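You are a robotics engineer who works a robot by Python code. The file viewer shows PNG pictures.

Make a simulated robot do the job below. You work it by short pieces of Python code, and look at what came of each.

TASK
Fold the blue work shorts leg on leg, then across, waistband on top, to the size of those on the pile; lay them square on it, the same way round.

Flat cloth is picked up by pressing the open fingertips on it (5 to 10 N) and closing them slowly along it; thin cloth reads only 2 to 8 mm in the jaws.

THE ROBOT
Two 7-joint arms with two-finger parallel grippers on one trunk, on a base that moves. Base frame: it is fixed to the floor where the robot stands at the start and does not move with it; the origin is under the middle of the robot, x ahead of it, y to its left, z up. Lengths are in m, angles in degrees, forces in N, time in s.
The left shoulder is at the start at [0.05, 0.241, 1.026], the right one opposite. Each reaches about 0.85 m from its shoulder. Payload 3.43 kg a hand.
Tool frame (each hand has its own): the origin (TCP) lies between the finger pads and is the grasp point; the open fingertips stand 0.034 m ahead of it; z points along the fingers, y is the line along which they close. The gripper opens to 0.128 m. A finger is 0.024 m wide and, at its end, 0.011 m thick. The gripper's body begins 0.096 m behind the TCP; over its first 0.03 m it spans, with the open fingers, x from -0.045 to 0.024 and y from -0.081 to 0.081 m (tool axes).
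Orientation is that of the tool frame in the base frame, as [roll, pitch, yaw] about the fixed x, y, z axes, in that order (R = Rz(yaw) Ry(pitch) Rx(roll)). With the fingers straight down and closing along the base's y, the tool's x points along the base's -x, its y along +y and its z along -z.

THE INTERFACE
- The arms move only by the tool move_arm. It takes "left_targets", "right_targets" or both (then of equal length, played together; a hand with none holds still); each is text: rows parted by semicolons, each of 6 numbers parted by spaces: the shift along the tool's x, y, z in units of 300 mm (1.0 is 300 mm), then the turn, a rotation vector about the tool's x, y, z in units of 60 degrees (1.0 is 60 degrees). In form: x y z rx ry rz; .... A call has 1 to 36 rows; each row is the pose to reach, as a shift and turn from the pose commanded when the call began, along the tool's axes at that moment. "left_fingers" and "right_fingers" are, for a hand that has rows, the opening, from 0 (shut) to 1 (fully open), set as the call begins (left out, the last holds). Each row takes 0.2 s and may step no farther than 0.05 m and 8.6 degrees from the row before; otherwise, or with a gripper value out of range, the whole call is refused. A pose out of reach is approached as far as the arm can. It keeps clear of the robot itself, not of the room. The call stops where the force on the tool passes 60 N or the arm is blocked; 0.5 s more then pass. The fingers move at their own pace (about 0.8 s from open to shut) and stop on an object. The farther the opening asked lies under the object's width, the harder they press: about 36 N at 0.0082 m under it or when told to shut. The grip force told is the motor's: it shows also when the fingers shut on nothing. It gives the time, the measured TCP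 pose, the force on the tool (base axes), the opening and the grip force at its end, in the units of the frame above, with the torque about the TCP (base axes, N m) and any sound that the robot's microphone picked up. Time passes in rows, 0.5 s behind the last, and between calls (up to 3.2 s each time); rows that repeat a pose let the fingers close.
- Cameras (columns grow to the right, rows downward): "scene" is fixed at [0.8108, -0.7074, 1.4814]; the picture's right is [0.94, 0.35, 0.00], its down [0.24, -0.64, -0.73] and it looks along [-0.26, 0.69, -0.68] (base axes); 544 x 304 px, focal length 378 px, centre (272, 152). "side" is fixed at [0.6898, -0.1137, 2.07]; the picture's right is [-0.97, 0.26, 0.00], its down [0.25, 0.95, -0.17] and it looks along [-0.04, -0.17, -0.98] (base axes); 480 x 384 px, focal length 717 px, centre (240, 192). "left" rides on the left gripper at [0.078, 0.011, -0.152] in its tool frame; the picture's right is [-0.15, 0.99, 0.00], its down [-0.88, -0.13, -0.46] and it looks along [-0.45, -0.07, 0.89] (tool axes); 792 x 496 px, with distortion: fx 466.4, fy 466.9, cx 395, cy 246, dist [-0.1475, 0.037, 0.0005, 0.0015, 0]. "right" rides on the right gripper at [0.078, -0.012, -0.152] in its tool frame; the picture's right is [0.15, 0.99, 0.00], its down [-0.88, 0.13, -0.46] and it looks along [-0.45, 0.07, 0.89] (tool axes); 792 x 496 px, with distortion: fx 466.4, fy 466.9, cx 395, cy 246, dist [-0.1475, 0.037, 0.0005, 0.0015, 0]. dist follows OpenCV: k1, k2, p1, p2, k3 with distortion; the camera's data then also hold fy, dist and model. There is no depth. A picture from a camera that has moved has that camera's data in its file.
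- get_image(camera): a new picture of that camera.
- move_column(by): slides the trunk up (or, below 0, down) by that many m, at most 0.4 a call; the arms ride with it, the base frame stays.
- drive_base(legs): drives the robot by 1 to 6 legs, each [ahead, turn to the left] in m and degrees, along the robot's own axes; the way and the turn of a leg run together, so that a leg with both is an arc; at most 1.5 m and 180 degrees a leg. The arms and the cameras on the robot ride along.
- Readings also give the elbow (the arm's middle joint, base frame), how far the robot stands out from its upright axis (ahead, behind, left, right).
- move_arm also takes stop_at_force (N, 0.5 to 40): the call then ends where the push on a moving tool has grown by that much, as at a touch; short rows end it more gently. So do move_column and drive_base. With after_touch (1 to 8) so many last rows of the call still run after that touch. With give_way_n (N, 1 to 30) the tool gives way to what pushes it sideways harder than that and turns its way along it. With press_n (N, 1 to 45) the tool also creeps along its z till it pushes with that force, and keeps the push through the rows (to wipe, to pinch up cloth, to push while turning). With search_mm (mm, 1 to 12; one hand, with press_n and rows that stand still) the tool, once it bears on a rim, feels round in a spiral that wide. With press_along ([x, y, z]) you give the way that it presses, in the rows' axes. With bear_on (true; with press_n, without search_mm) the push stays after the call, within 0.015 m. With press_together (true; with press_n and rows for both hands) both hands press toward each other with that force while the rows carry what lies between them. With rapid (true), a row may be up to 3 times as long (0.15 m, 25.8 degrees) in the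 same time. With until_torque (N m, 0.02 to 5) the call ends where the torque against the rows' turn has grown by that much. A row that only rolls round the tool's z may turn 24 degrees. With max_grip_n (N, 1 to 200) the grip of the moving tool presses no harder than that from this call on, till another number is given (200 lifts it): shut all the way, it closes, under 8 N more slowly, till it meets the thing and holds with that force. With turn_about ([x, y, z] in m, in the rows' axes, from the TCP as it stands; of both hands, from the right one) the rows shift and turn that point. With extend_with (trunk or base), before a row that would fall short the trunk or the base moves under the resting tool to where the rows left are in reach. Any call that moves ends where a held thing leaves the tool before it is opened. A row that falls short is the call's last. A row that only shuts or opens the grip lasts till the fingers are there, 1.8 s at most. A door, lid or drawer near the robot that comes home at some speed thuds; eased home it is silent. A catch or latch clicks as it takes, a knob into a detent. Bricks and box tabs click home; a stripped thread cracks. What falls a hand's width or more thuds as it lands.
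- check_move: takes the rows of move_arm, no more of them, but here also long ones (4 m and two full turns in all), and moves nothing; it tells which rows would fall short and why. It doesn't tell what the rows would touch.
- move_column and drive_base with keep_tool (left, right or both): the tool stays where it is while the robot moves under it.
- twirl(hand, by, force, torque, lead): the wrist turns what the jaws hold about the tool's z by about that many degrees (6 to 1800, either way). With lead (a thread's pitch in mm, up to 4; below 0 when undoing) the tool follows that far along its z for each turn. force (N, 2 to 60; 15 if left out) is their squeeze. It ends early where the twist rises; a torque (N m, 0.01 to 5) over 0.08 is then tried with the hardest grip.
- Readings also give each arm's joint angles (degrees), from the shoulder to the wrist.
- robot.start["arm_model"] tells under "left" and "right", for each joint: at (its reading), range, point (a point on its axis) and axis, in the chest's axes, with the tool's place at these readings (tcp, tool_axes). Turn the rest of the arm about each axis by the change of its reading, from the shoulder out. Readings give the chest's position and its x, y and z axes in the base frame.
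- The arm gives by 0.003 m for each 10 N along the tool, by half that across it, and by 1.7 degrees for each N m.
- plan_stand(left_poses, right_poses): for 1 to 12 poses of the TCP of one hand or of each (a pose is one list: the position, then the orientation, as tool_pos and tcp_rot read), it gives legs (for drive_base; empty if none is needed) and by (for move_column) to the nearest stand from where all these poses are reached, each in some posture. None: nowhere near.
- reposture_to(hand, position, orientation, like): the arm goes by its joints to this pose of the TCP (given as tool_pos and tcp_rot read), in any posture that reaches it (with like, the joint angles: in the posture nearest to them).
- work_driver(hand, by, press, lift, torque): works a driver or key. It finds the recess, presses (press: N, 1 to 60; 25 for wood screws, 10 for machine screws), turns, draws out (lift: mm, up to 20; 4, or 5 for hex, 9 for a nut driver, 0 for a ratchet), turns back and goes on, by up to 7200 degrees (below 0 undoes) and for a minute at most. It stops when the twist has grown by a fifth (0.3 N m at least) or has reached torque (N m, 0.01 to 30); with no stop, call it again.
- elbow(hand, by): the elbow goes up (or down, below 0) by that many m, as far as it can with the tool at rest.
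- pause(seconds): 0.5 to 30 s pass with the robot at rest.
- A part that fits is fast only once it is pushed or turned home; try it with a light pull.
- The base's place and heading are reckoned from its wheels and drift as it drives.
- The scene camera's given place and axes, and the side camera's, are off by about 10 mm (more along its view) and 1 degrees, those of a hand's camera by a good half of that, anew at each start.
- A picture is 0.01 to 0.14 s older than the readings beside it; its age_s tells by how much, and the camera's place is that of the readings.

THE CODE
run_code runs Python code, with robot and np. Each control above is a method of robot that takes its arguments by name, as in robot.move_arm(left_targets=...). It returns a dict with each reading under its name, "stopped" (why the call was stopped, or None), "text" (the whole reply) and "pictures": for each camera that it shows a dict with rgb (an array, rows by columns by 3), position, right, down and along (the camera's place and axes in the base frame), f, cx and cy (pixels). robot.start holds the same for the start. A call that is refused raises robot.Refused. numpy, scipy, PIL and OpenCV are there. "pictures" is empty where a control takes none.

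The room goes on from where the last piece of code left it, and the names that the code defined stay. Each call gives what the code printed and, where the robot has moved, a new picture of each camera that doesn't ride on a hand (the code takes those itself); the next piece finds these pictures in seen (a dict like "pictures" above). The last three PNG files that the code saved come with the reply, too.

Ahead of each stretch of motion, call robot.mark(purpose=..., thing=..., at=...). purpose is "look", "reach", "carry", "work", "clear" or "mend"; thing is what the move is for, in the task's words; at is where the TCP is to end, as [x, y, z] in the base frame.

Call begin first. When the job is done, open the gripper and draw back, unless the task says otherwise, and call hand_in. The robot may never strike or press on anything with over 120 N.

Request:
begin()

```text
The code runs in /workdir/runs/start0.
time_s: 0.0
left_tool_pos: [0.438, 0.0467, 1.0964]
left_tcp_rot: [180.0, 0.0, 180.0]
left_ft_force: [0.0, 0.0, 0.0]
left_wrist_torque: [0.0, 0.0, 0.0]
left_finger_gap: 0.128
left_gripper_force: 0.0
left_joint angles: [142.5, 8.2, -115.0, 66.9, 142.5, -99.6, 51.3]
left_elbow: [0.245, 0.267, 1.267]
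right_tool_pos: [0.4038, -0.3151, 1.0825]
right_tcp_rot: [179.8, -0.1, 179.8]
right_ft_force: [0.0, 0.0, 0.0]
right_wrist_torque: [0.0, 0.0, 0.0]
right_finger_gap: 0.128
right_gripper_force: 0.1
right_joint angles: [-19.1, 137.2, 41.6, 88.4, -45.2, 101.5, -151.3]
right_elbow: [0.141, -0.442, 1.245]
trunk travel left (down, up): [-0.197, 0.204]
robot x, y, heading: [-0.0017, -0.0023, -0.2]
stands out: [0.49, 0.28, 0.34, 0.52]
chest position: [0.0, 0.0, 1.0261]
chest axes: [[1.0, 0.0, 0.0], [0.0, 1.0, 0.0], [0.0, 0.0, 1.0]]
at 0 s; pictures: scene, side
```

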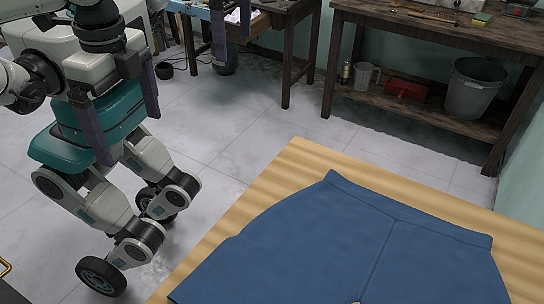

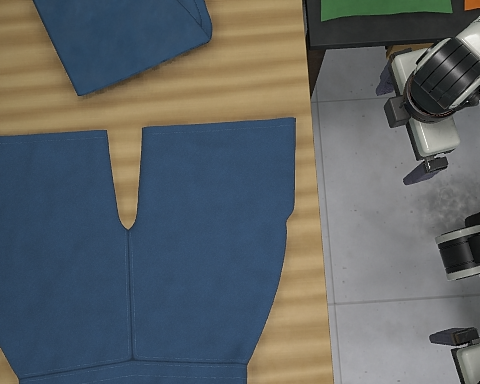

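```python
from PIL import Image
import cv2, json
print(robot.start.keys())
for k,v in robot.start.items():
    if k not in('pictures',): print(k, v)
P={}
for c in ['scene','side','left','right']:
    r=robot.get_image(camera=c)
    p=r['pictures'][c]; P[c]=p
    print(c,{k:v for k,v in p.items() if k!='rgb'})
Image.fromarray(P['left']['rgb']).save('l.png');Image.fromarray(P['right']['rgb']).save('r.png')
Image.fromarray(P['side']['rgb']).resize((1200,960),Image.LANCZOS).save('s.png')
```

```text
dict_keys(['stopped', 'text', 'time_s', 'left_tool_pos', 'left_tcp_rot', 'left_ft_force', 'left_wrist_torque', 'left_finger_gap', 'left_gripper_force', 'left_joint angles', 'left_elbow', 'right_tool_pos', 'right_tcp_rot', 'right_ft_force', 'right_wrist_torque', 'right_finger_gap', 'right_gripper_force', 'right_joint angles', 'right_elbow', 'trunk travel left (down, up)', 'robot x, y, heading', 'stands out', 'chest position', 'chest axes', 'pictures', 'arm_model'])
stopped None
text time_s: 0.0
left_tool_pos: [0.438, 0.0467, 1.0964]
left_tcp_rot: [180.0, 0.0, 180.0]
left_ft_force: [0.0, 0.0, 0.0]
left_wrist_torque: [0.0, 0.0, 0.0]
left_finger_gap: 0.128
left_gripper_force: 0.0
left_joint angles: [142.5, 8.2, -115.0, 66.9, 142.5, -99.6, 51.3]
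left_elbow: [0.245, 0.267, 1.267]
right_tool_pos: [0.4038, -0.3151, 1.0825]
right_tcp_rot: [179.8, -0.1, 179.8]
right_ft_force: [0.0, 0.0, 0.0]
right_wrist_torque: [0.0, 0.0, 0.0]
right_finger_gap: 0.128
right_gripper_force: 0.1
right_joint angles: [-19.1, 137.2, 41.6, 88.4, -45.2, 101.5, -151.3]
right_elbow: [0.141, -0.442, 1.245]
trunk travel left (down, up): [-0.197, 0.204]
robot x, y, heading: [-0.0017, -0.0023, -0.2]
stands out: [0.49, 0.28, 0.34, 0.52]
chest position: [0.0, 0.0, 1.0261]
chest axes: [[1.0, 0.0, 0.0], [0.0, 1.0, 0.0], [0.0, 0.0, 1.0]]
time_s 0.0
left_tool_pos [0.438, 0.0467, 1.0964]
left_tcp_rot [180.0, 0.0, 180.0]
left_ft_force [0.0, 0.0, 0.0]
left_wrist_torque [0.0, 0.0, 0.0]
left_finger_gap 0.128
left_gripper_force 0.0
left_joint angles [142.5, 8.2, -115.0, 66.9, 142.5, -99.6, 51.3]
left_elbow [0.245, 0.267, 1.267]
right_tool_pos [0.4038, -0.3151, 1.0825]
right_tcp_rot [179.8, -0.1, 179.8]
right_ft_force [0.0, 0.0, 0.0]
right_wrist_torque [0.0, 0.0, 0.0]
right_finger_gap 0.128
right_gripper_force 0.1
right_joint angles [-19.1, 137.2, 41.6, 88.4, -45.2, 101.5, -151.3]
right_elbow [0.141, -0.442, 1.245]
trunk travel left (down, up) [-0.197, 0.204]
robot x, y, heading [-0.0017, -0.0023, -0.2]
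stands out [0.49, 0.28, 0.34, 0.52]
chest position [0.0, 0.0, 1.0261]
chest axes [[1.0, 0.0, 0.0], [0.0, 1.0, 0.0], [0.0, 0.0, 1.0]]
arm_model {'left': {'at': [142.54, 8.21, -114.98, 66.86, 142.52, -99.63, 51.25], 'range': [[-66.0, 170.0], [-23.0, 147.0], [-147.0, 147.0], [2.0, 144.0], [-164.0, 164.0], [-115.0, 115.0], [-172.0, 172.0]], 'point': [[0.05, 0.1767, 0.0], [0.05, 0.2411, 0.0], [0.106, 0.2544, 0.0731], [0.2449, 0.2675, 0.2405], [0.312, 0.2033, 0.2722], [0.4379, 0.0465, 0.3063], [0.4379, 0.0465, 0.2513]], 'axis': [[0.0, -1.0, 0.0], [-0.7938, 0.0, 0.6082], [-0.6019, -0.1428, -0.7857], [0.6829, 0.418, -0.5992], [-0.6172, 0.7689, -0.1671], [-0.7797, -0.6261, -0.001], [-0.0007, -0.0007, 1.0]], 'slides': [False, False, False, False, False, False, False], 'tcp': [0.438, 0.0467, 0.0703], 'tool_axes': [[-1.0, -0.0003, -0.0007], [-0.0003, 1.0, 0.0007], [0.0007, 0.0007, -1.0]]}, 'right': {'at': [-19.1, 137.15, 41.55, 88.4, -45.21, 101.54, -151.32], 'range': [[-66.0, 170.0], [-23.0, 147.0], [-147.0, 147.0], [2.0, 144.0], [-164.0, 164.0], [-115.0, 115.0], [-172.0, 172.0]], 'point': [[0.05, -0.1768, 0.0], [0.05, -0.2412, 0.0], [0.0723, -0.3044, 0.0644], [0.1415, -0.4422, 0.2184], [0.2285, -0.4113, 0.2514], [0.4041, -0.316, 0.2923], [0.4041, -0.3158, 0.2373]], 'axis': [[0.0, -1.0, 0.0], [-0.9449, 0.0, 0.3273], [0.2399, -0.68, 0.6928], [-0.4602, 0.5487, 0.698], [0.8611, 0.4672, 0.2006], [-0.4775, 0.8786, 0.0038], [-0.0013, 0.0036, -1.0]], 'slides': [False, False, False, False, False, False, False], 'tcp': [0.4038, -0.3151, 0.0563], 'tool_axes': [[-1.0, 0.0026, 0.0013], [0.0026, 1.0, 0.0036], [-0.0013, 0.0036, -1.0]]}}
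scene {'position': array([ 0.8108, -0.7074,  1.4814]), 'right': array([0.9373, 0.3485, 0.    ]), 'down': array([ 0.2367, -0.6366, -0.734 ]), 'along': array([-0.2558,  0.688 , -0.6792]), 'f': 378.3, 'cx': 272.0, 'cy': 152.0, 'age_s': 0.108}
side {'position': array([ 0.6898, -0.1137,  2.07  ]), 'right': array([-0.9664,  0.2572,  0.    ]), 'down': array([ 0.2532,  0.9516, -0.1742]), 'along': array([-0.0448, -0.1683, -0.9847]), 'f': 716.6, 'cx': 240.0, 'cy': 192.0, 'age_s': 0.116}
left {'position': array([0.3601, 0.0582, 1.2488]), 'right': array([1.461e-01, 9.893e-01, 3.000e-04]), 'down': array([ 0.8805, -0.1302,  0.4559]), 'along': array([ 0.4512, -0.0663, -0.89  ]), 'f': 466.4, 'cx': 395.0, 'cy': 246.0, 'fy': 466.9, 'dist': array([-0.1475,  0.037 ,  0.0005,  0.0015,  0.    ]), 'model': 'radial', 'age_s': 0.118}
right {'position': array([ 0.3261, -0.3268,  1.2344]), 'right': array([-0.144 ,  0.9896,  0.0034]), 'down': array([0.8815, 0.1267, 0.4549]), 'along': array([ 0.4497,  0.0685, -0.8906]), 'f': 466.4, 'cx': 395.0, 'cy': 246.0, 'fy': 466.9, 'dist': array([-0.1475,  0.037 ,  0.0005,  0.0015,  0.    ]), 'model': 'radial', 'age_s': 0.118}
at 0 s; pictures: l.png, r.png, s.png
```

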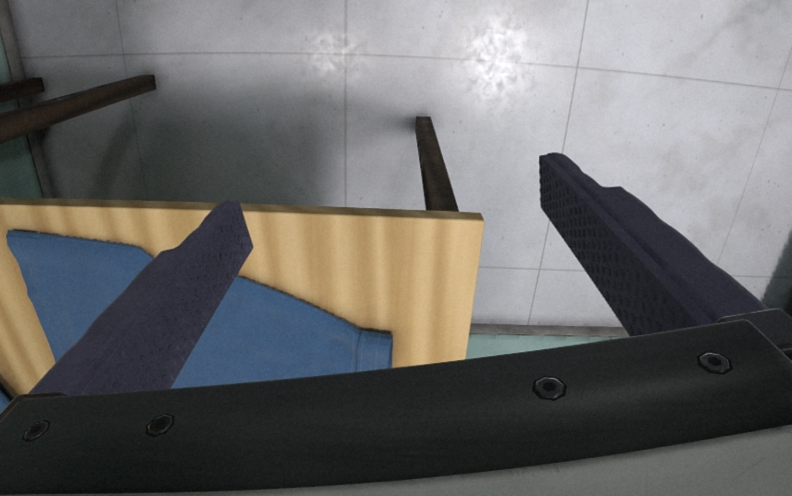

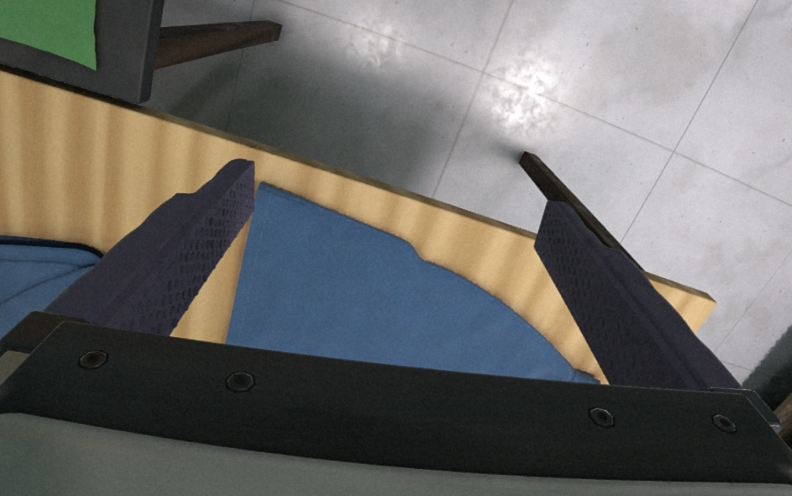

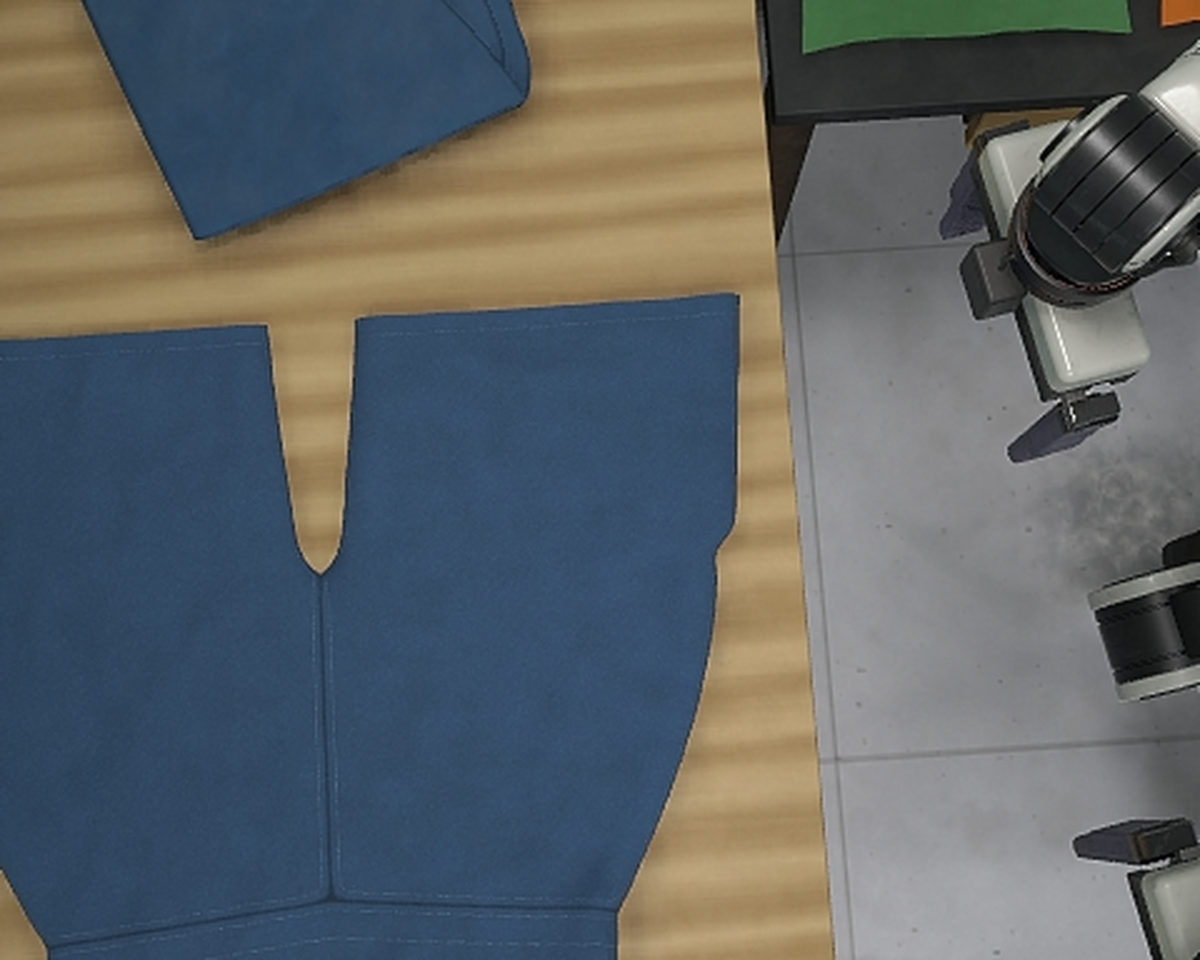

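```python
from scipy.spatial.transform import Rotation as Rot
from scipy.optimize import least_squares
np.set_printoptions(precision=4,suppress=True)
def ray(p,u,v):
    if 'dist' in p:
        K=np.array([[p['f'],0,p['cx']],[0,p['fy'],p['cy']],[0,0,1]])
        x,y=cv2.undistortPointsIter(np.array([[[u,v]]],float),K,np.array(p['dist']),None,None,(3,100,1e-9))[0,0]
    else: x,y=(u-p['cx'])/p['f'],(v-p['cy'])/p['f']
    d=x*np.array(p['right'])+y*np.array(p['down'])+np.array(p['along'])
    return np.array(p['position']),d/np.linalg.norm(d)
def onz(p,u,v,z):
    o,d=ray(p,u,v); return o+d*(z-o[2])/d[2]
def proj(p,X):
    X=np.atleast_2d(X)-p['position']
    c=np.stack([X@p['right'],X@p['down'],X@p['along']],1)
    x,y=c[:,0]/c[:,2],c[:,1]/c[:,2]
    if 'dist' in p:
        k1,k2,p1,p2,k3=p['dist']; r2=x*x+y*y; s=1+k1*r2+k2*r2*r2
        x,y=x*s+2*p1*x*y+p2*(r2+2*x*x),y*s+p1*(r2+2*y*y)+2*p2*x*y
    return np.stack([x*p['f']+p['cx'],y*p.get('fy',p['f'])+p['cy']],1)
def tri(obs):
    A=np.zeros((3,3));b=np.zeros(3)
    for p,u,v in obs:
        o,d=ray(p,u,v);M=np.eye(3)-np.outer(d,d);A+=M;b+=M@o
    X=np.linalg.solve(A,b)
    return X,[np.round(proj(p,X)[0]-[u,v],1) for p,u,v in obs]
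print(tri([(P['side'],295.5,117.5),(P['right'],260,182),(P['left'],8,231),(P['scene'],167,297)]))
print(tri([(P['right'],260,182),(P['left'],8,231)]))
print(tri([(P['left'],392,333),(P['scene'],331,169)]))
print(tri([(P['left'],483,219),(P['scene'],295,136),(P['right'],716,302)]))
print(tri([(P['left'],483,219),(P['right'],716,302)]))
print(tri([(P['side'],132.5,359),(P['scene'],395,220)]))
print(tri([(P['side'],128,229),(P['scene'],356,301)]))
Image.fromarray(P['scene']['rgb']).resize((1632,912),Image.LANCZOS).save('s.png')
```

```text
(array([ 0.5008, -0.4461,  0.779 ]), [array([-3.4, -0.2]), array([-4.3, -1.9]), array([-1.2, -4.9]), array([ 2.5, -3.2])])
(array([ 0.5027, -0.4405,  0.7849]), [array([-0.5,  2.5]), array([-0.2, -2.1])])
(array([ 0.7154, -0.0002,  0.7793]), [array([-1.8, -2. ]), array([ 1.1, -0.7])])
(array([0.5813, 0.1237, 0.7645]), [array([-2.5, -3.4]), array([ 2.2, -3.4]), array([-6.1, -3.1])])
(array([0.58  , 0.1248, 0.7752]), [array([-0. , -0.8]), array([-0.2,  0.7])])
(array([ 0.893 , -0.0947,  0.758 ]), [array([ 0.3, -0.1]), array([0.2, 0. ])])
(array([ 0.8459, -0.3239,  0.7602]), [array([ 0.6, -0.2]), array([0.6, 0.1])])
at 0 s; pictures: s.png
```

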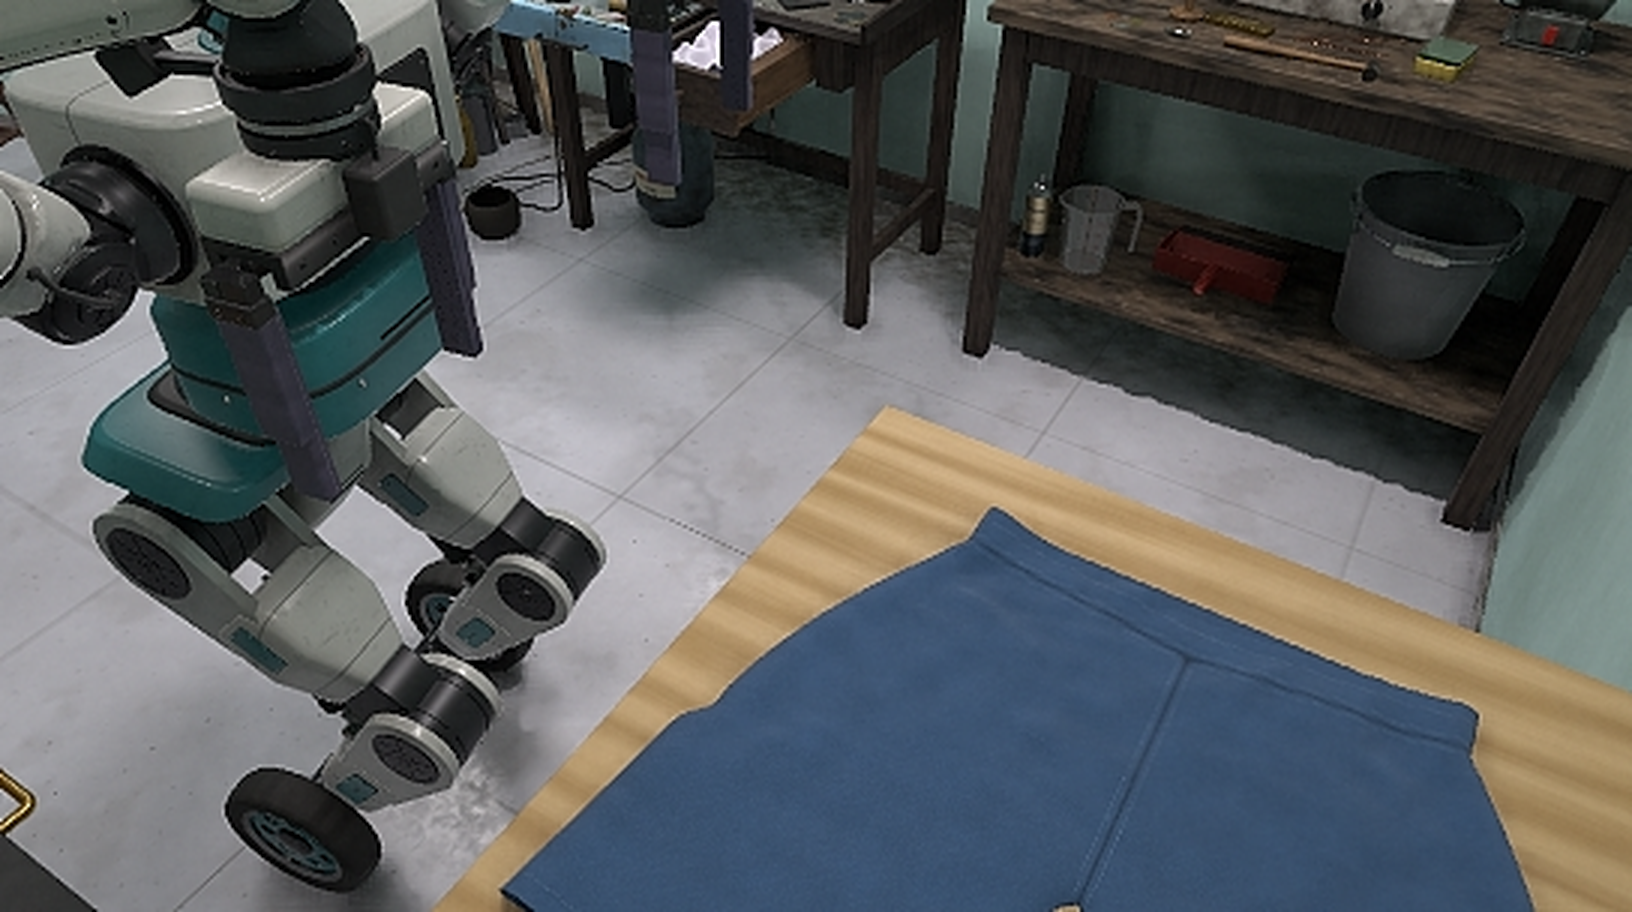

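```python
ZT=0.772
def ortho(p,z=None,xr=(0.3,1.3),yr=(-1.15,0.25),s=800,grid=True):
    z=ZT if z is None else z
    # picture: up = +x, right = -y
    H=int((xr[1]-xr[0])*s);W=int((yr[1]-yr[0])*s)
    xs=xr[1]-np.arange(H)/s; ys=yr[1]-np.arange(W)/s
    X,Y=np.meshgrid(xs,ys,indexing='ij')
    pts=np.stack([X.ravel(),Y.ravel(),np.full(X.size,z)],1)
    uv=proj(p,pts)
    c=(pts-p['position']); dz=c@p['along']; r=np.hypot(c@p['right'],c@p['down'])/np.maximum(dz,1e-6)
    uv[(dz<0.02)|(r>1.35)]=-10
    uv=uv.reshape(H,W,2).astype(np.float32)
    im=cv2.remap(p['rgb'],uv[...,0],uv[...,1],cv2.INTER_CUBIC)
    if grid: im=addgrid(im,xr,yr,s)
    return im
def addgrid(im,xr,yr,s,step=0.1):
    im=np.ascontiguousarray(im);ov=im.copy()
    for x in np.arange(np.ceil(xr[0]/step)*step,xr[1],step):
        v=int(round((xr[1]-x)*s));cv2.line(ov,(0,v),(im.shape[1],v),(255,255,255),1);cv2.putText(im,'%.2f'%x,(2,v-3),0,0.45,(255,255,0),1);cv2.putText(ov,'%.2f'%x,(2,v-3),0,0.45,(255,255,0),1)
    for y in np.arange(np.ceil(yr[0]/step)*step,yr[1],step):
        u=int(round((yr[1]-y)*s));cv2.line(ov,(u,0),(u,im.shape[0]),(255,255,255),1);cv2.putText(im,'%.2f'%y,(u+2,12),0,0.45,(255,255,0),1);cv2.putText(ov,'%.2f'%y,(u+2,12),0,0.45,(255,255,0),1)
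    return cv2.addWeighted(im,0.75,ov,0.25,0)
def save(im,n): Image.fromarray(im).save(n)
save(ortho(P['side']),'a.png');save(ortho(P['scene']),'b.png');save(ortho(P['right']),'c.png')
for n,uv in dict(hemNearOut=(295.5,117.5),hemNearIn=(142.5,127),hemFarIn=(107,130),crotch=(128,229),wbC=(132.5,359),wbN=(247,363),wbF=(19,378),pile1=(79,95),pile2=(210,41),pile3=(33,0),e1=(302,0),e2=(334,383)).items():
    print(n,onz(P['side'],*uv,ZT))
for n,uv in dict(wbN=(331,169),wbF=(492,236),wbF0=(490,251),wbN0=(324,180),wbC=(395,220),crotch=(356,301),hem=(167,297),tc=(295,136),te=(543,230)).items():
    print(n,onz(P['scene'],*uv,ZT))
```

```text
hemNearOut [ 0.4938 -0.4458  0.772 ]
hemNearIn [ 0.7752 -0.5017  0.772 ]
hemFarIn [ 0.8406 -0.5131  0.772 ]
crotch [ 0.8457 -0.3219  0.772 ]
wbC [ 0.8913 -0.0949  0.772 ]
wbN [ 0.6976 -0.0362  0.772 ]
wbF [ 1.0918 -0.1145  0.772 ]
pile1 [ 0.8762 -0.593   0.772 ]
pile2 [ 0.6108 -0.6334  0.772 ]
pile3 [ 0.9202 -0.8022  0.772 ]
e1 [ 0.4182 -0.6686  0.772 ]
e2 [0.5588 0.0362 0.772 ]
wbN [0.7122 0.0036 0.772 ]
wbF [ 1.0987 -0.0762  0.772 ]
wbF0 [ 1.0927 -0.1194  0.772 ]
wbN0 [ 0.705  -0.0413  0.772 ]
wbC [ 0.8908 -0.1067  0.772 ]
crotch [ 0.8442 -0.3304  0.772 ]
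hem [ 0.4967 -0.4509  0.772 ]
tc [0.5822 0.0983 0.772 ]
te [ 1.2075 -0.0186  0.772 ]
at 0 s; pictures: a.png, b.png, c.png
```

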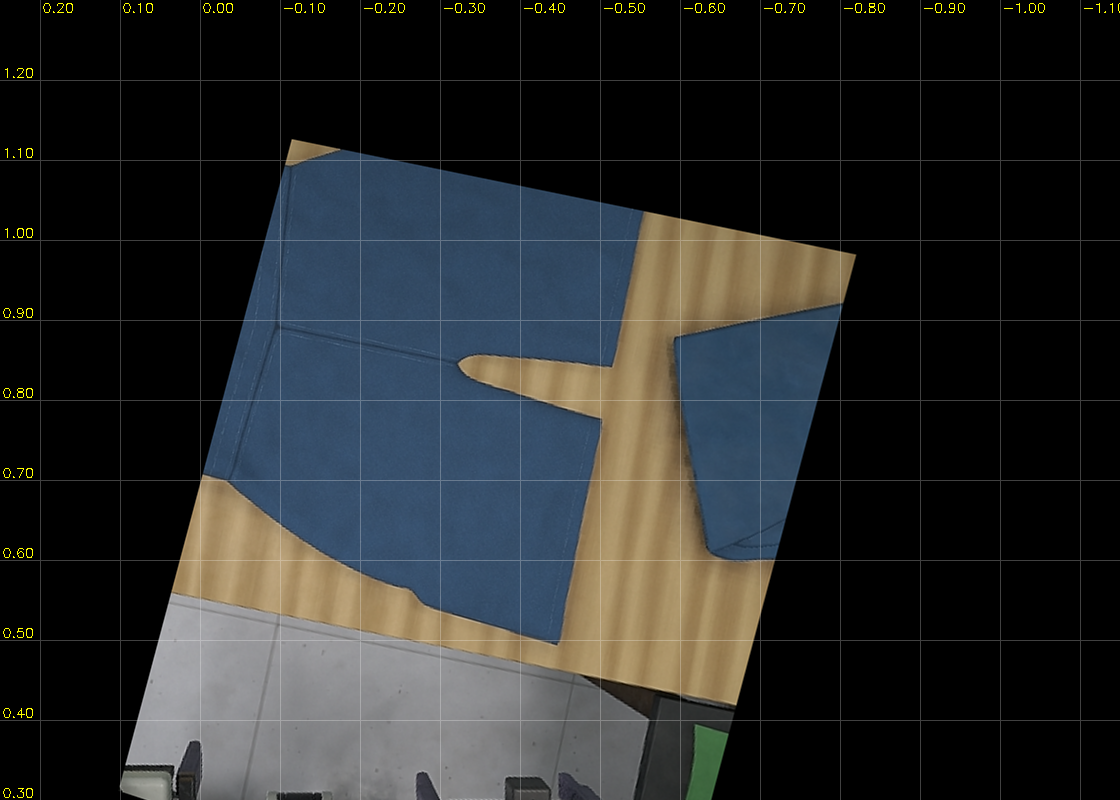

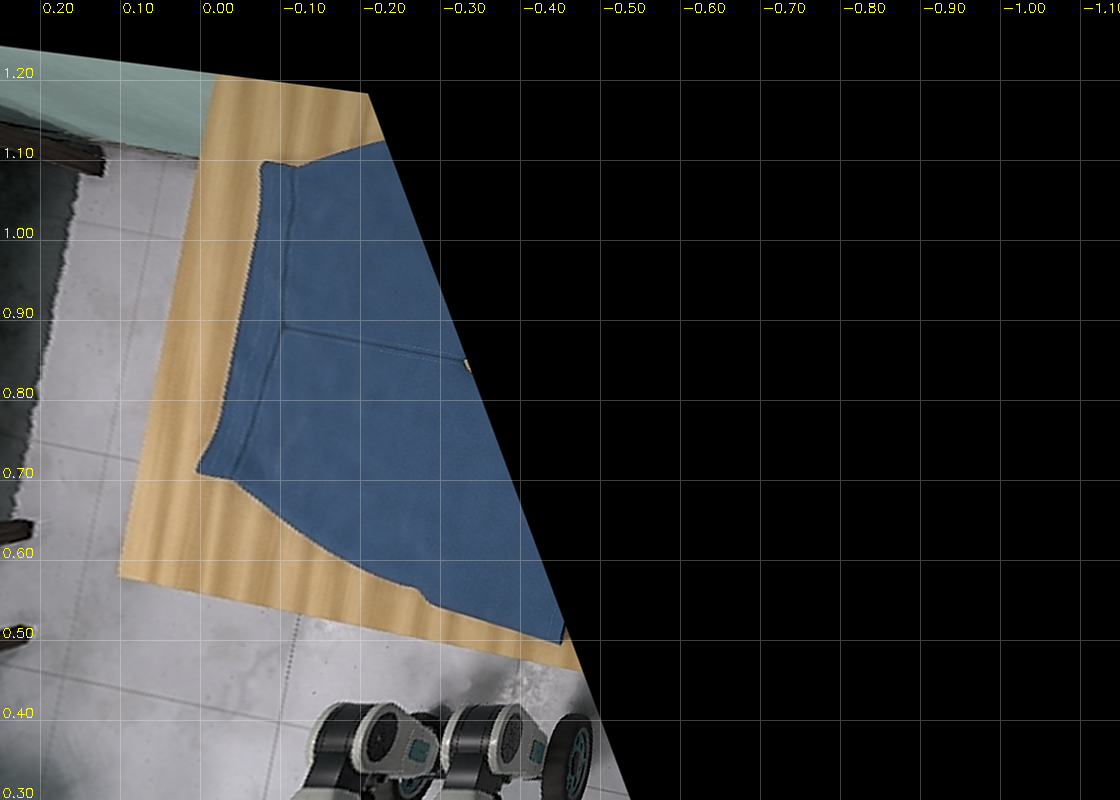

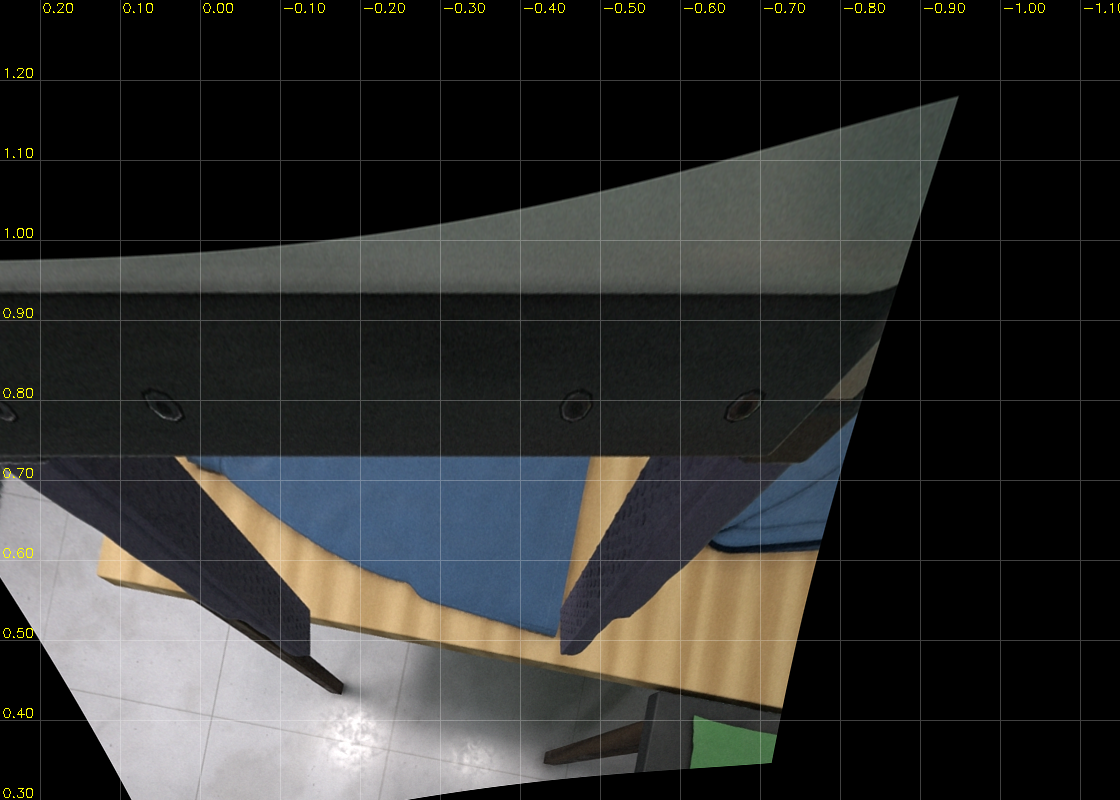

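```python
def avg(cam,n=6):
    ps=[robot.get_image(camera=cam)['pictures'][cam] for _ in range(n)]
    p=dict(ps[-1]);p['rgb']=np.mean([q['rgb'] for q in ps],0).round().astype(np.uint8);return p
for c in P: P[c]=avg(c)
def crop(p,u0,v0,u1,v1,k=5,gain=1.0,ticks=20):
    im=cv2.resize(p['rgb'][v0:v1,u0:u1],None,fx=k,fy=k,interpolation=cv2.INTER_CUBIC)
    im=np.ascontiguousarray((255*(im/255.)**(1/gain)).astype(np.uint8))
    for u in range((u0//ticks+1)*ticks,u1,ticks):
        x=int((u-u0+.5)*k);cv2.line(im,(x,0),(x,8),(255,255,0),1);cv2.putText(im,str(u),(x-10,20),0,0.4,(255,255,0),1)
    for v in range((v0//ticks+1)*ticks,v1,ticks):
        y=int((v-v0+.5)*k);cv2.line(im,(0,y),(8,y),(255,255,0),1);cv2.putText(im,str(v),(10,y+4),0,0.4,(255,255,0),1)
    return im
save(crop(P['scene'],0,0,240,304,4,1.3),'a.png')
save(crop(P['side'],0,0,480,130,3,1.5),'b.png')
save(crop(P['right'],0,0,300,340,3,1.5),'c.png')
print(tri([(P['side'],309,47),(P['right'],141,92)]))
print(tri([(P['side'],321.5,20.5),(P['right'],96,68)]))
```

```text
(array([ 0.4279, -0.5792,  0.7537]), [array([-0. ,  0.3]), array([-0.4, -0.2])])
(array([ 0.3998, -0.6078,  0.7914]), [array([-0.5,  1.8]), array([-3.5, -1.7])])
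at 0 s; pictures: a.png, b.png, c.png
```

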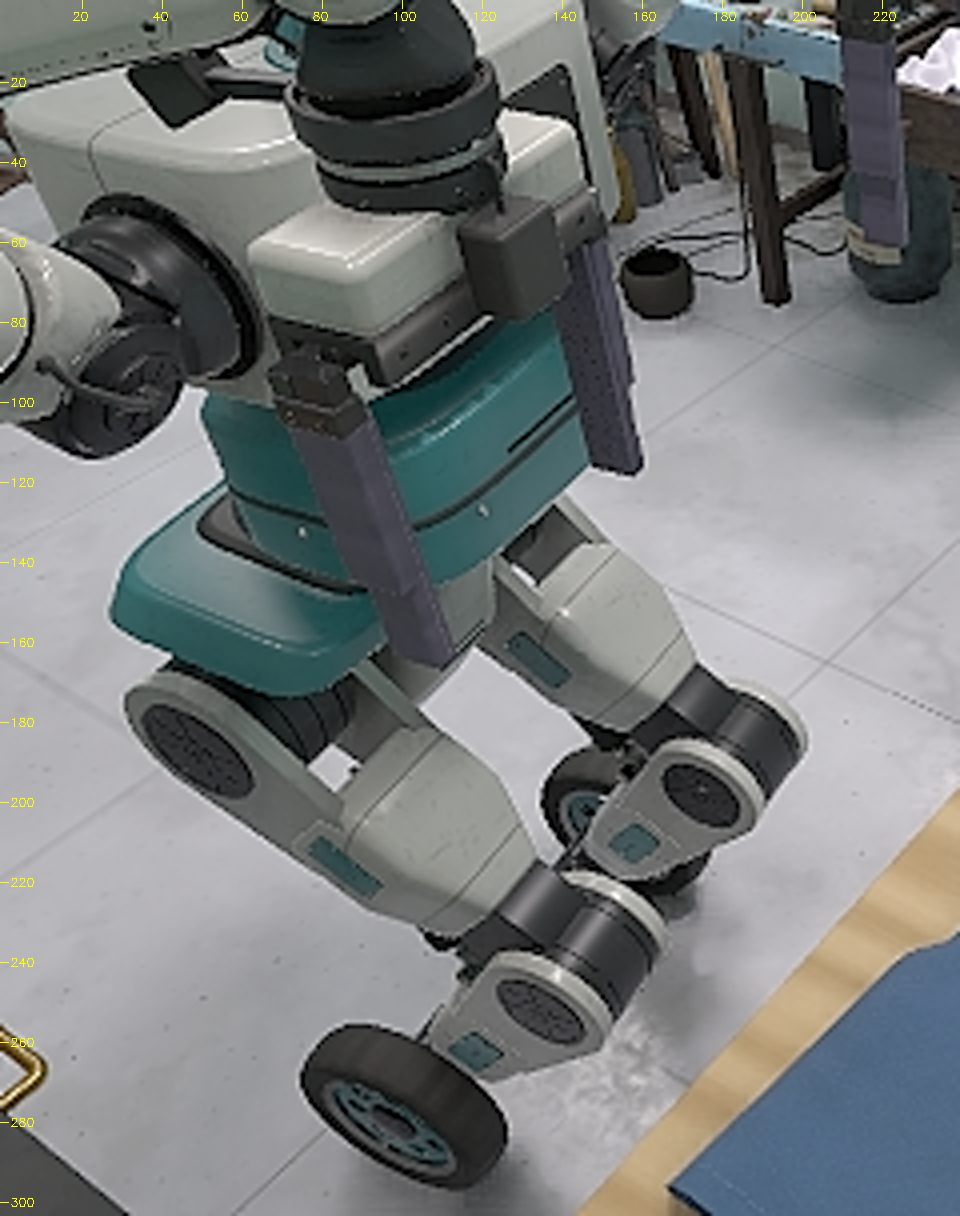

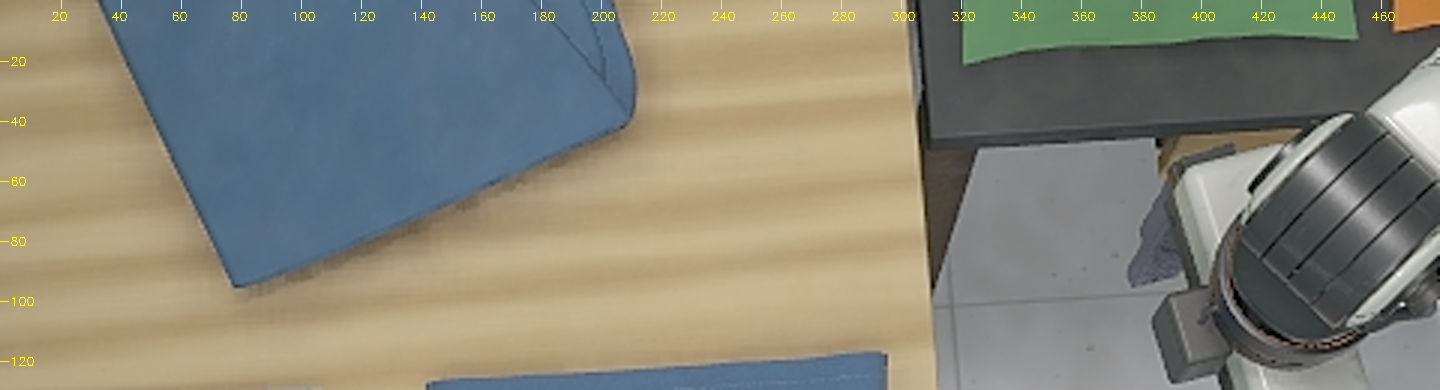

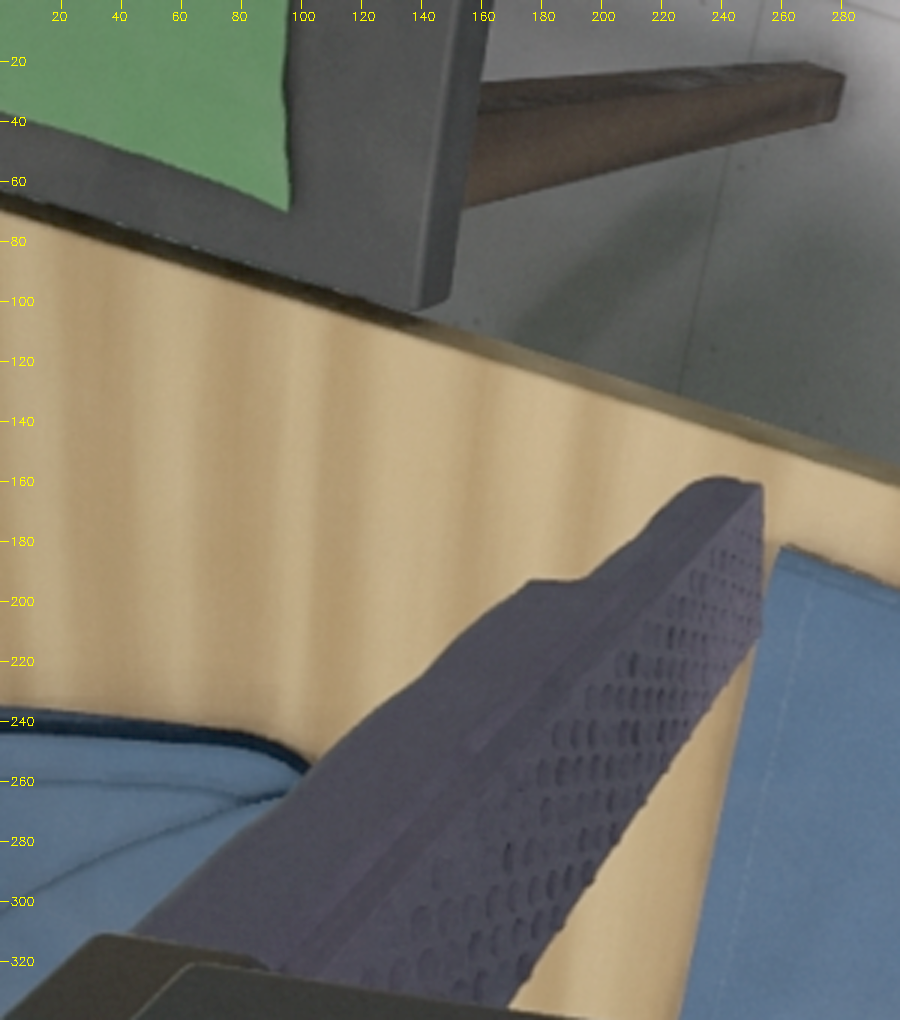

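```python
def ony(p,u,v,y):
    o,d=ray(p,u,v); return o+d*(y-o[1])/d[1]
S=P['scene']
for n,uv,y in [('slot',(137,103),0),('waist low',(138,124),0),('waist top',(130,85),0),('chest front',(135,25),0),('chestL',(152,55),0.1),('hipcover outer front',(78,173),-0.2),('hipcover outer back',(28,155),-0.2),('wheel hub',(97,281),-0.22),('knee hub',(135,252),-0.17),('hip',(49,188),-0.19),('knee front',(165,235),-0.08)]:
    print(n,ony(S,*uv,y))
print('wheel floor',onz(S,105,292,0.0),onz(S,97,281,0.1))
print('black top edge',onz(S,0,279,0.772),onz(S,32,303,0.772))
for z in (0.6,0.65,0.7): print('handle',onz(S,11,267,z))
U=np.array([np.cos(np.radians(-11.3)),np.sin(np.radians(-11.3)),0]);V=np.array([-U[1],U[0],0]);Z=np.array([0,0,1.])
def uv(X): return np.array([X@U,X@V,X[2]])
def W(u,v,z): return u*U+v*V+z*Z
for n,X in dict(bl1=onz(S,0,279,0.772),bl2=onz(S,32,303,0.772),bl3=onz(P['side'],309,45,.772),bl4=onz(P['side'],400,42,.772),h6=onz(S,11,267,.6),h7=onz(S,11,267,.7),e1=onz(P['side'],302,0,ZT),e2=onz(P['side'],334,383,ZT),tc=onz(P['left'],483,219,ZT),leg=onz(P['left'],424,117,0),leg2=onz(P['right'],279,30,0)).items(): print(n,uv(X))
for n,q in dict(hemNearOut=(295.5,117.5),hemNearIn=(142.5,127),hemFarIn=(107,130),crotch=(128,229),wbC=(132.5,359),wbN=(247,363),wbF=(19,378),pile1=(79,95),pile2=(210,41),pile3=(33,0)).items():
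    print(n,uv(onz(P['side'],*q,ZT)))
for n,q in dict(wbN=(331,169),wbF=(492,236),wbF0=(490,251),wbN0=(324,180),wbC=(395,220),wbTop=(403,203),crotch=(356,301),hem=(167,297)).items():
    print(n,uv(onz(P['scene'],*q,ZT)))
```

```text
slot [0.1309 0.     0.8418]
waist low [0.1107 0.     0.7587]
waist top [0.1249 0.     0.9015]
chest front [0.1954 0.     1.0866]
chestL [0.1417 0.1    0.9462]
hipcover outer front [ 0.0364 -0.2     0.7106]
hipcover outer back [-0.1399 -0.2     0.7228]
wheel hub [-0.1471 -0.22    0.0186]
knee hub [ 0.0834 -0.17    0.2889]
hip [-0.1527 -0.19    0.563 ]
knee front [ 0.1566 -0.08    0.3093]
wheel floor [-0.0959 -0.2422  0.    ] [-0.0938 -0.2471  0.1   ]
black top edge [ 0.1592 -0.5359  0.772 ] [ 0.2592 -0.5521  0.772 ]
handle [-0.0005 -0.4593  0.6   ]
handle [ 0.0456 -0.4733  0.65  ]
handle [ 0.0916 -0.4874  0.7   ]
bl1 [ 0.2611 -0.4944  0.772 ]
bl2 [ 0.3623 -0.4906  0.772 ]
bl3 [ 0.5349 -0.4816  0.772 ]
bl4 [ 0.361  -0.4766  0.772 ]
h6 [ 0.0895 -0.4504  0.6   ]
h7 [ 0.1853 -0.46    0.7   ]
e1 [ 0.5411 -0.5737  0.772 ]
e2 [0.5409 0.145  0.772 ]
tc [0.5468 0.237  0.772 ]
leg [0.5917 0.2179 0.    ]
leg2 [ 0.5049 -0.5158  0.    ]
hemNearOut [ 0.5716 -0.3404  0.772 ]
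hemNearIn [ 0.8584 -0.3401  0.772 ]
hemFarIn [ 0.9249 -0.3385  0.772 ]
crotch [ 0.8923 -0.1499  0.772 ]
wbC [0.8926 0.0816 0.772 ]
wbN [0.6912 0.1012 0.772 ]
wbF [1.0931 0.1017 0.772 ]
pile1 [ 0.9754 -0.4098  0.772 ]
pile2 [ 0.7231 -0.5015  0.772 ]
pile3 [ 1.0596 -0.6063  0.772 ]
wbN [0.6977 0.143  0.772 ]
wbF [1.0924 0.1405 0.772 ]
wbF0 [1.0949 0.0971 0.772 ]
wbN0 [0.6994 0.0977 0.772 ]
wbC [0.8945 0.0699 0.772 ]
wbTop [0.8946 0.1294 0.772 ]
crotch [ 0.8925 -0.1585  0.772 ]
hem [ 0.5755 -0.3449  0.772 ]
at 0 s; pictures: none, as the robot has not moved
```

```python
AM=robot.start['arm_model']
def fk(h,q):
    m=AM[h];Rm=np.eye(3);t=np.zeros(3);pts=[]
    for i in range(7):
        a=np.array(m['axis'][i]);a=a/np.linalg.norm(a);p=np.array(m['point'][i])
        pts.append(Rm@p+t)
        Ri=Rot.from_rotvec(a*np.radians(q[i]-m['at'][i])).as_matrix()
        t=Rm@(p-Ri@p)+t;Rm=Rm@Ri
    return Rm@np.array(m['tcp'])+t,Rm@np.array(m['tool_axes']).T,np.array(pts)
def ik(h,p,Rm,q0,w=0.0003):
    lo,hi=np.array(AM[h]['range']).T
    q0=np.clip(q0,lo+3.1,hi-3.1)
    def f(q):
        a,b,_=fk(h,q)
        return np.r_[(a-p)*10,Rot.from_matrix(b@Rm.T).as_rotvec()*2,(q-q0)*w]
    s=least_squares(f,q0,bounds=(lo+3,hi-3))
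    a,b,pts=fk(h,s.x)
    return s.x,np.linalg.norm(a-p),np.degrees(Rot.from_matrix(b@Rm.T).magnitude()),pts
DOWN=np.diag([-1.,1,-1])
def ori(yaw=0,tilt=0,side=0):
    # tool x toward robot at yaw 0; tilt>0: fingers point away (along -tool x); side>0: fingers point to +y
    return Rot.from_euler('z',yaw,degrees=True).as_matrix()@Rot.from_euler('x',side,degrees=True).as_matrix()@Rot.from_euler('y',-tilt,degrees=True).as_matrix()@DOWN
st=robot.start
def pose(h,s=None):
    s=st if s is None else s
    return np.array(s[h+'_tool_pos']),Rot.from_euler('xyz',s[h+'_tcp_rot'],degrees=True).as_matrix()
def rows(p0,R0,poses):
    return '; '.join(' '.join('%.5f'%x for x in np.r_[R0.T@(p-p0)/0.3,np.degrees(Rot.from_matrix(R0.T@Rm).as_rotvec())/60]) for p,Rm in poses)
def tcp_from_contact(c,Rm):
    # c: the lowest point of the fingertips (mid between fingers)
    sx=np.clip(-Rm[2,0]*10,-1,1)
    return c-Rm@np.array([0.012*sx,0,0.034])
for ub in (0.355,0.375):
  for h,g,ts in (('right',(1.18,-0.30),(35,40,45,50)),('left',(1.068,0.105),(10,15,20,25,30))):
    for t in ts:
        Rm=ori(0,t);p=tcp_from_contact(np.array([g[0]-ub,g[1]+0.09,ZT]),Rm)
        q,e,er,pts=ik(h,p-[0,0,1.026],Rm,np.array(st[h+'_joint angles']))
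        r=robot.check_move(**{h+'_targets':rows(*pose(h),[(p,Rm)])})
        print(ub,h,t,q.round(0),round(e,4),round(er,1),r['text'][:300])
```

```text
0.355 right 35 [ -63.  144.   42.   80.  -92.   21. -130.] 0.1255 15.5 right hand would fall short: row 1 (row 1: joint 1, 2 at its end (1 is at the shoulder); short by 0.204 m and 14.0 degrees; no clear posture reaches the last pose from here; it does with the base 0.1 m ahead and 0.0 to the left; it does with the tool turned by [0.0, -30.0, 0.0] degrees about the bas
0.355 right 40 [ -63.  144.   41.   81. -101.   19. -122.] 0.1213 13.4 right hand would fall short: row 1 (row 1: joint 1, 2 at its end (1 is at the shoulder); short by 0.183 m and 14.0 degrees; the last pose is in reach with the trunk moved by -0.05 m; with extend_with the robot looks for a place from which the rows are in reach)
0.355 right 45 [ -63.  144.   40.   82. -111.   18. -112.] 0.1177 11.5 right hand would fall short: row 1 (row 1: joint 1, 2 at its end (1 is at the shoulder); short by 0.161 m and 14.0 degrees; another posture of the arm reaches the last pose; with extend_with the robot looks for a place from which the rows are in reach)
0.355 right 50 [ -63.  144.   39.   84. -124.   17. -100.] 0.115 10.2 right hand would fall short: row 1 (row 1: joint 1, 2 at its end (1 is at the shoulder); short by 0.145 m and 15.0 degrees; another posture of the arm reaches the last pose; with extend_with the robot looks for a place from which the rows are in reach)
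0.355 left 10 [  93.   -1. -129.    8.  127.  -76.    7.] 0.0079 2.6 left hand would fall short: row 1 (row 1: the arm is stretched; short by 0.035 m and 1.0 degrees; no clear posture reaches the last pose from here; it does with the base 0.1 m ahead and 0.0 to the left; it does with the tool turned by [21.0, -21.0, 4.0] degrees about the base axes; with extend_with 
0.355 left 15 [  98.    4. -129.   22.  125.  -69.   14.] 0.0001 0.0 every row is in reach
0.355 left 20 [ 104.   11. -131.   42.  120.  -58.   24.] 0.0 0.0 every row is in reach
0.355 left 25 [ 107.   15. -133.   54.  114.  -50.   33.] 0.0 0.0 every row is in reach
0.355 left 30 [ 110.   17. -136.   63.  107.  -43.   42.] 0.0 0.0 every row is in reach
0.375 right 35 [ -63.  144.   42.   81.  -93.   23. -129.] 0.1106 14.4 right hand would fall short: row 1 (row 1: joint 1, 2 at its end (1 is at the shoulder); short by 0.179 m and 13.0 degrees; another posture of the arm reaches the last pose; with extend_with the robot looks for a place from which the rows are in reach)
0.375 right 40 [ -63.  144.   41.   82. -102.   21. -121.] 0.1062 12.4 right hand would fall short: row 1 (row 1: joint 1, 2 at its end (1 is at the shoulder); short by 0.157 m and 13.0 degrees; another posture of the arm reaches the last pose; with extend_with the robot looks for a place from which the rows are in reach)
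0.375 right 45 [ -63.  144.   40.   84. -113.   19. -110.] 0.1026 10.7 right hand would fall short: row 1 (row 1: joint 1, 2 at its end (1 is at the shoulder); short by 0.136 m and 12.0 degrees; another posture of the arm reaches the last pose; with extend_with the robot looks for a place from which the rows are in reach)
0.375 right 50 [ -63.  144.   39.   85. -125.   18.  -98.] 0.0998 9.6 right hand would fall short: row 1 (row 1: joint 1, 2 at its end (1 is at the shoulder); short by 0.121 m and 12.0 degrees; another posture of the arm reaches the last pose; with extend_with the robot looks for a place from which the rows are in reach)
0.375 left 10 [  96.    2. -129.   16.  127.  -76.   11.] 0.0002 0.1 every row is in reach
0.375 left 15 [ 104.   11. -130.   40.  122.  -64.   22.] 0.0 0.0 every row is in reach
0.375 left 20 [ 108.   15. -132.   53.  117.  -56.   30.] 0.0 0.0 every row is in reach
0.375 left 25 [ 111.   18. -135.   63.  111.  -48.   39.] 0.0 0.0 every row is in reach
0.375 left 30 [ 113.   20. -137.   71.  102.  -42.   48.] 0.0 0.0 every row is in reach
at 0 s; pictures: scene, side
```

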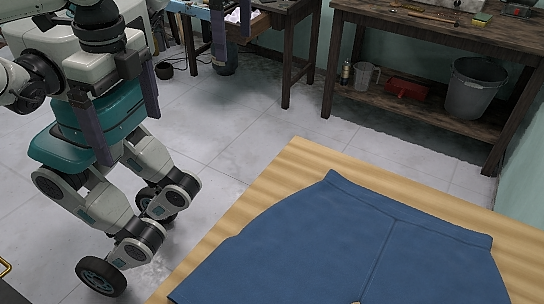

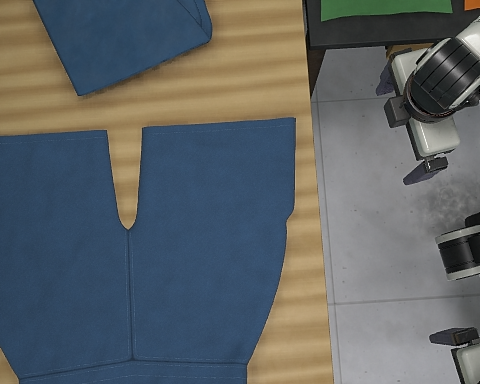

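```python
rng=np.random.default_rng(0)
def allik(h,p,Rm,n=25):
    lo,hi=np.array(AM[h]['range']).T;out=[]
    for i in range(n):
        q,e,er,pts=ik(h,p,Rm,rng.uniform(lo,hi))
        if e<0.001 and er<0.5: out.append((np.min(np.minimum(q-lo,hi-q)),q.round(0),pts[3].round(2)))
    return sorted(out,key=lambda a:-a[0])
Rm=ori(0,44);p=tcp_from_contact(np.array([1.18-0.365,-0.28+0.09,ZT]),Rm)
for o in allik('right',p-[0,0,1.026],Rm,40): print(o)
```

```text
(np.float64(35.48831296402884), array([  90.,   13., -106.,   37.,   78.,  -42.,   37.]), array([ 0.36, -0.29, -0.01]))
(np.float64(35.36852897944765), array([ 82.,  13., -82.,  37.,  59., -49.,  32.]), array([ 0.35, -0.29, -0.04]))
(np.float64(33.8618262562951), array([ 76.,  11., -59.,  37.,  41., -54.,  26.]), array([ 0.35, -0.28, -0.07]))
(np.float64(30.465891870076558), array([ 71.,   7., -42.,  37.,  28., -57.,  21.]), array([ 0.35, -0.27, -0.08]))
(np.float64(30.45174133287958), array([ 71.,   7., -42.,  37.,  28., -57.,  21.]), array([ 0.35, -0.27, -0.08]))
(np.float64(30.397849807907836), array([ 71.,   7., -42.,  37.,  28., -57.,  21.]), array([ 0.35, -0.27, -0.08]))
(np.float64(29.40344975769839), array([ 70.,   6., -38.,  37.,  25., -58.,  19.]), array([ 0.35, -0.26, -0.09]))
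(np.float64(29.38902711307074), array([  93.,   12., -116.,   38.,  -93.,   38., -143.]), array([ 0.36, -0.29,  0.01]))
(np.float64(28.332842869580446), array([  89.,   13., -103.,   38., -104.,   42., -144.]), array([ 0.36, -0.29, -0.01]))
(np.float64(26.73119700498765), array([  86.,   13.,  -93.,   38., -113.,   46., -145.]), array([ 0.36, -0.29, -0.02]))
(np.float64(22.38218564763316), array([ 67.,  -1., -14.,  37.,   6., -60.,  10.]), array([ 0.34, -0.23, -0.1 ]))
(np.float64(21.89851017391186), array([  79.,   12.,  -71.,   37., -130.,   51., -150.]), array([ 0.35, -0.29, -0.05]))
(np.float64(20.02913613210857), array([ 67.,  -3.,  -7.,  37.,  -0., -60.,   7.]), array([ 0.34, -0.22, -0.1 ]))
(np.float64(18.17176551161657), array([  96.,    9., -129.,   37.,  -81.,   34., -143.]), array([ 0.36, -0.28,  0.02]))
(np.float64(5.664677013145656), array([ 99., -17., 139.,  37.,  58.,  28., 163.]), array([ 0.35, -0.16,  0.03]))
(np.float64(3.0000000331761214), array([100., -16., 144.,  37.,  52.,  27., 165.]), array([ 0.35, -0.17,  0.04]))
(np.float64(3.000000000960938), array([  69.,    5.,  -31.,   37., -161.,   59., -163.]), array([ 0.35, -0.26, -0.09]))
(np.float64(3.0000000000383764), array([ 74., -20.,  54.,  37., 133.,  52., 166.]), array([ 0.34, -0.15, -0.07]))
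(np.float64(3.000000000001336), array([ 100.,    6., -144.,   37.,  117.,  -29.,   34.]), array([ 0.36, -0.26,  0.04]))
(np.float64(3.0000000000010836), array([ 96., -20., 127.,  38.,  73.,  32., 159.]), array([ 0.35, -0.15,  0.02]))
(np.float64(3.000000000000199), array([  69.,    4.,  -31.,   37., -161.,   59., -163.]), array([ 0.35, -0.26, -0.09]))
(np.float64(3.0000000000000284), array([ 100.,  -16.,  144.,   38., -127.,  -27.,  -16.]), array([ 0.35, -0.17,  0.04]))
(np.float64(3.0000000000000036), array([  96.,  -20.,  126.,   37., -107.,  -32.,  -21.]), array([ 0.35, -0.15,  0.02]))
(np.float64(3.0000000000000036), array([ 96., -20., 127.,  37.,  73.,  32., 159.]), array([ 0.35, -0.15,  0.02]))
(np.float64(3.0000000000000036), array([ 96., -20., 127.,  37.,  73.,  32., 159.]), array([ 0.35, -0.15,  0.02]))
at 0 s; pictures: none, as the robot has not moved
```

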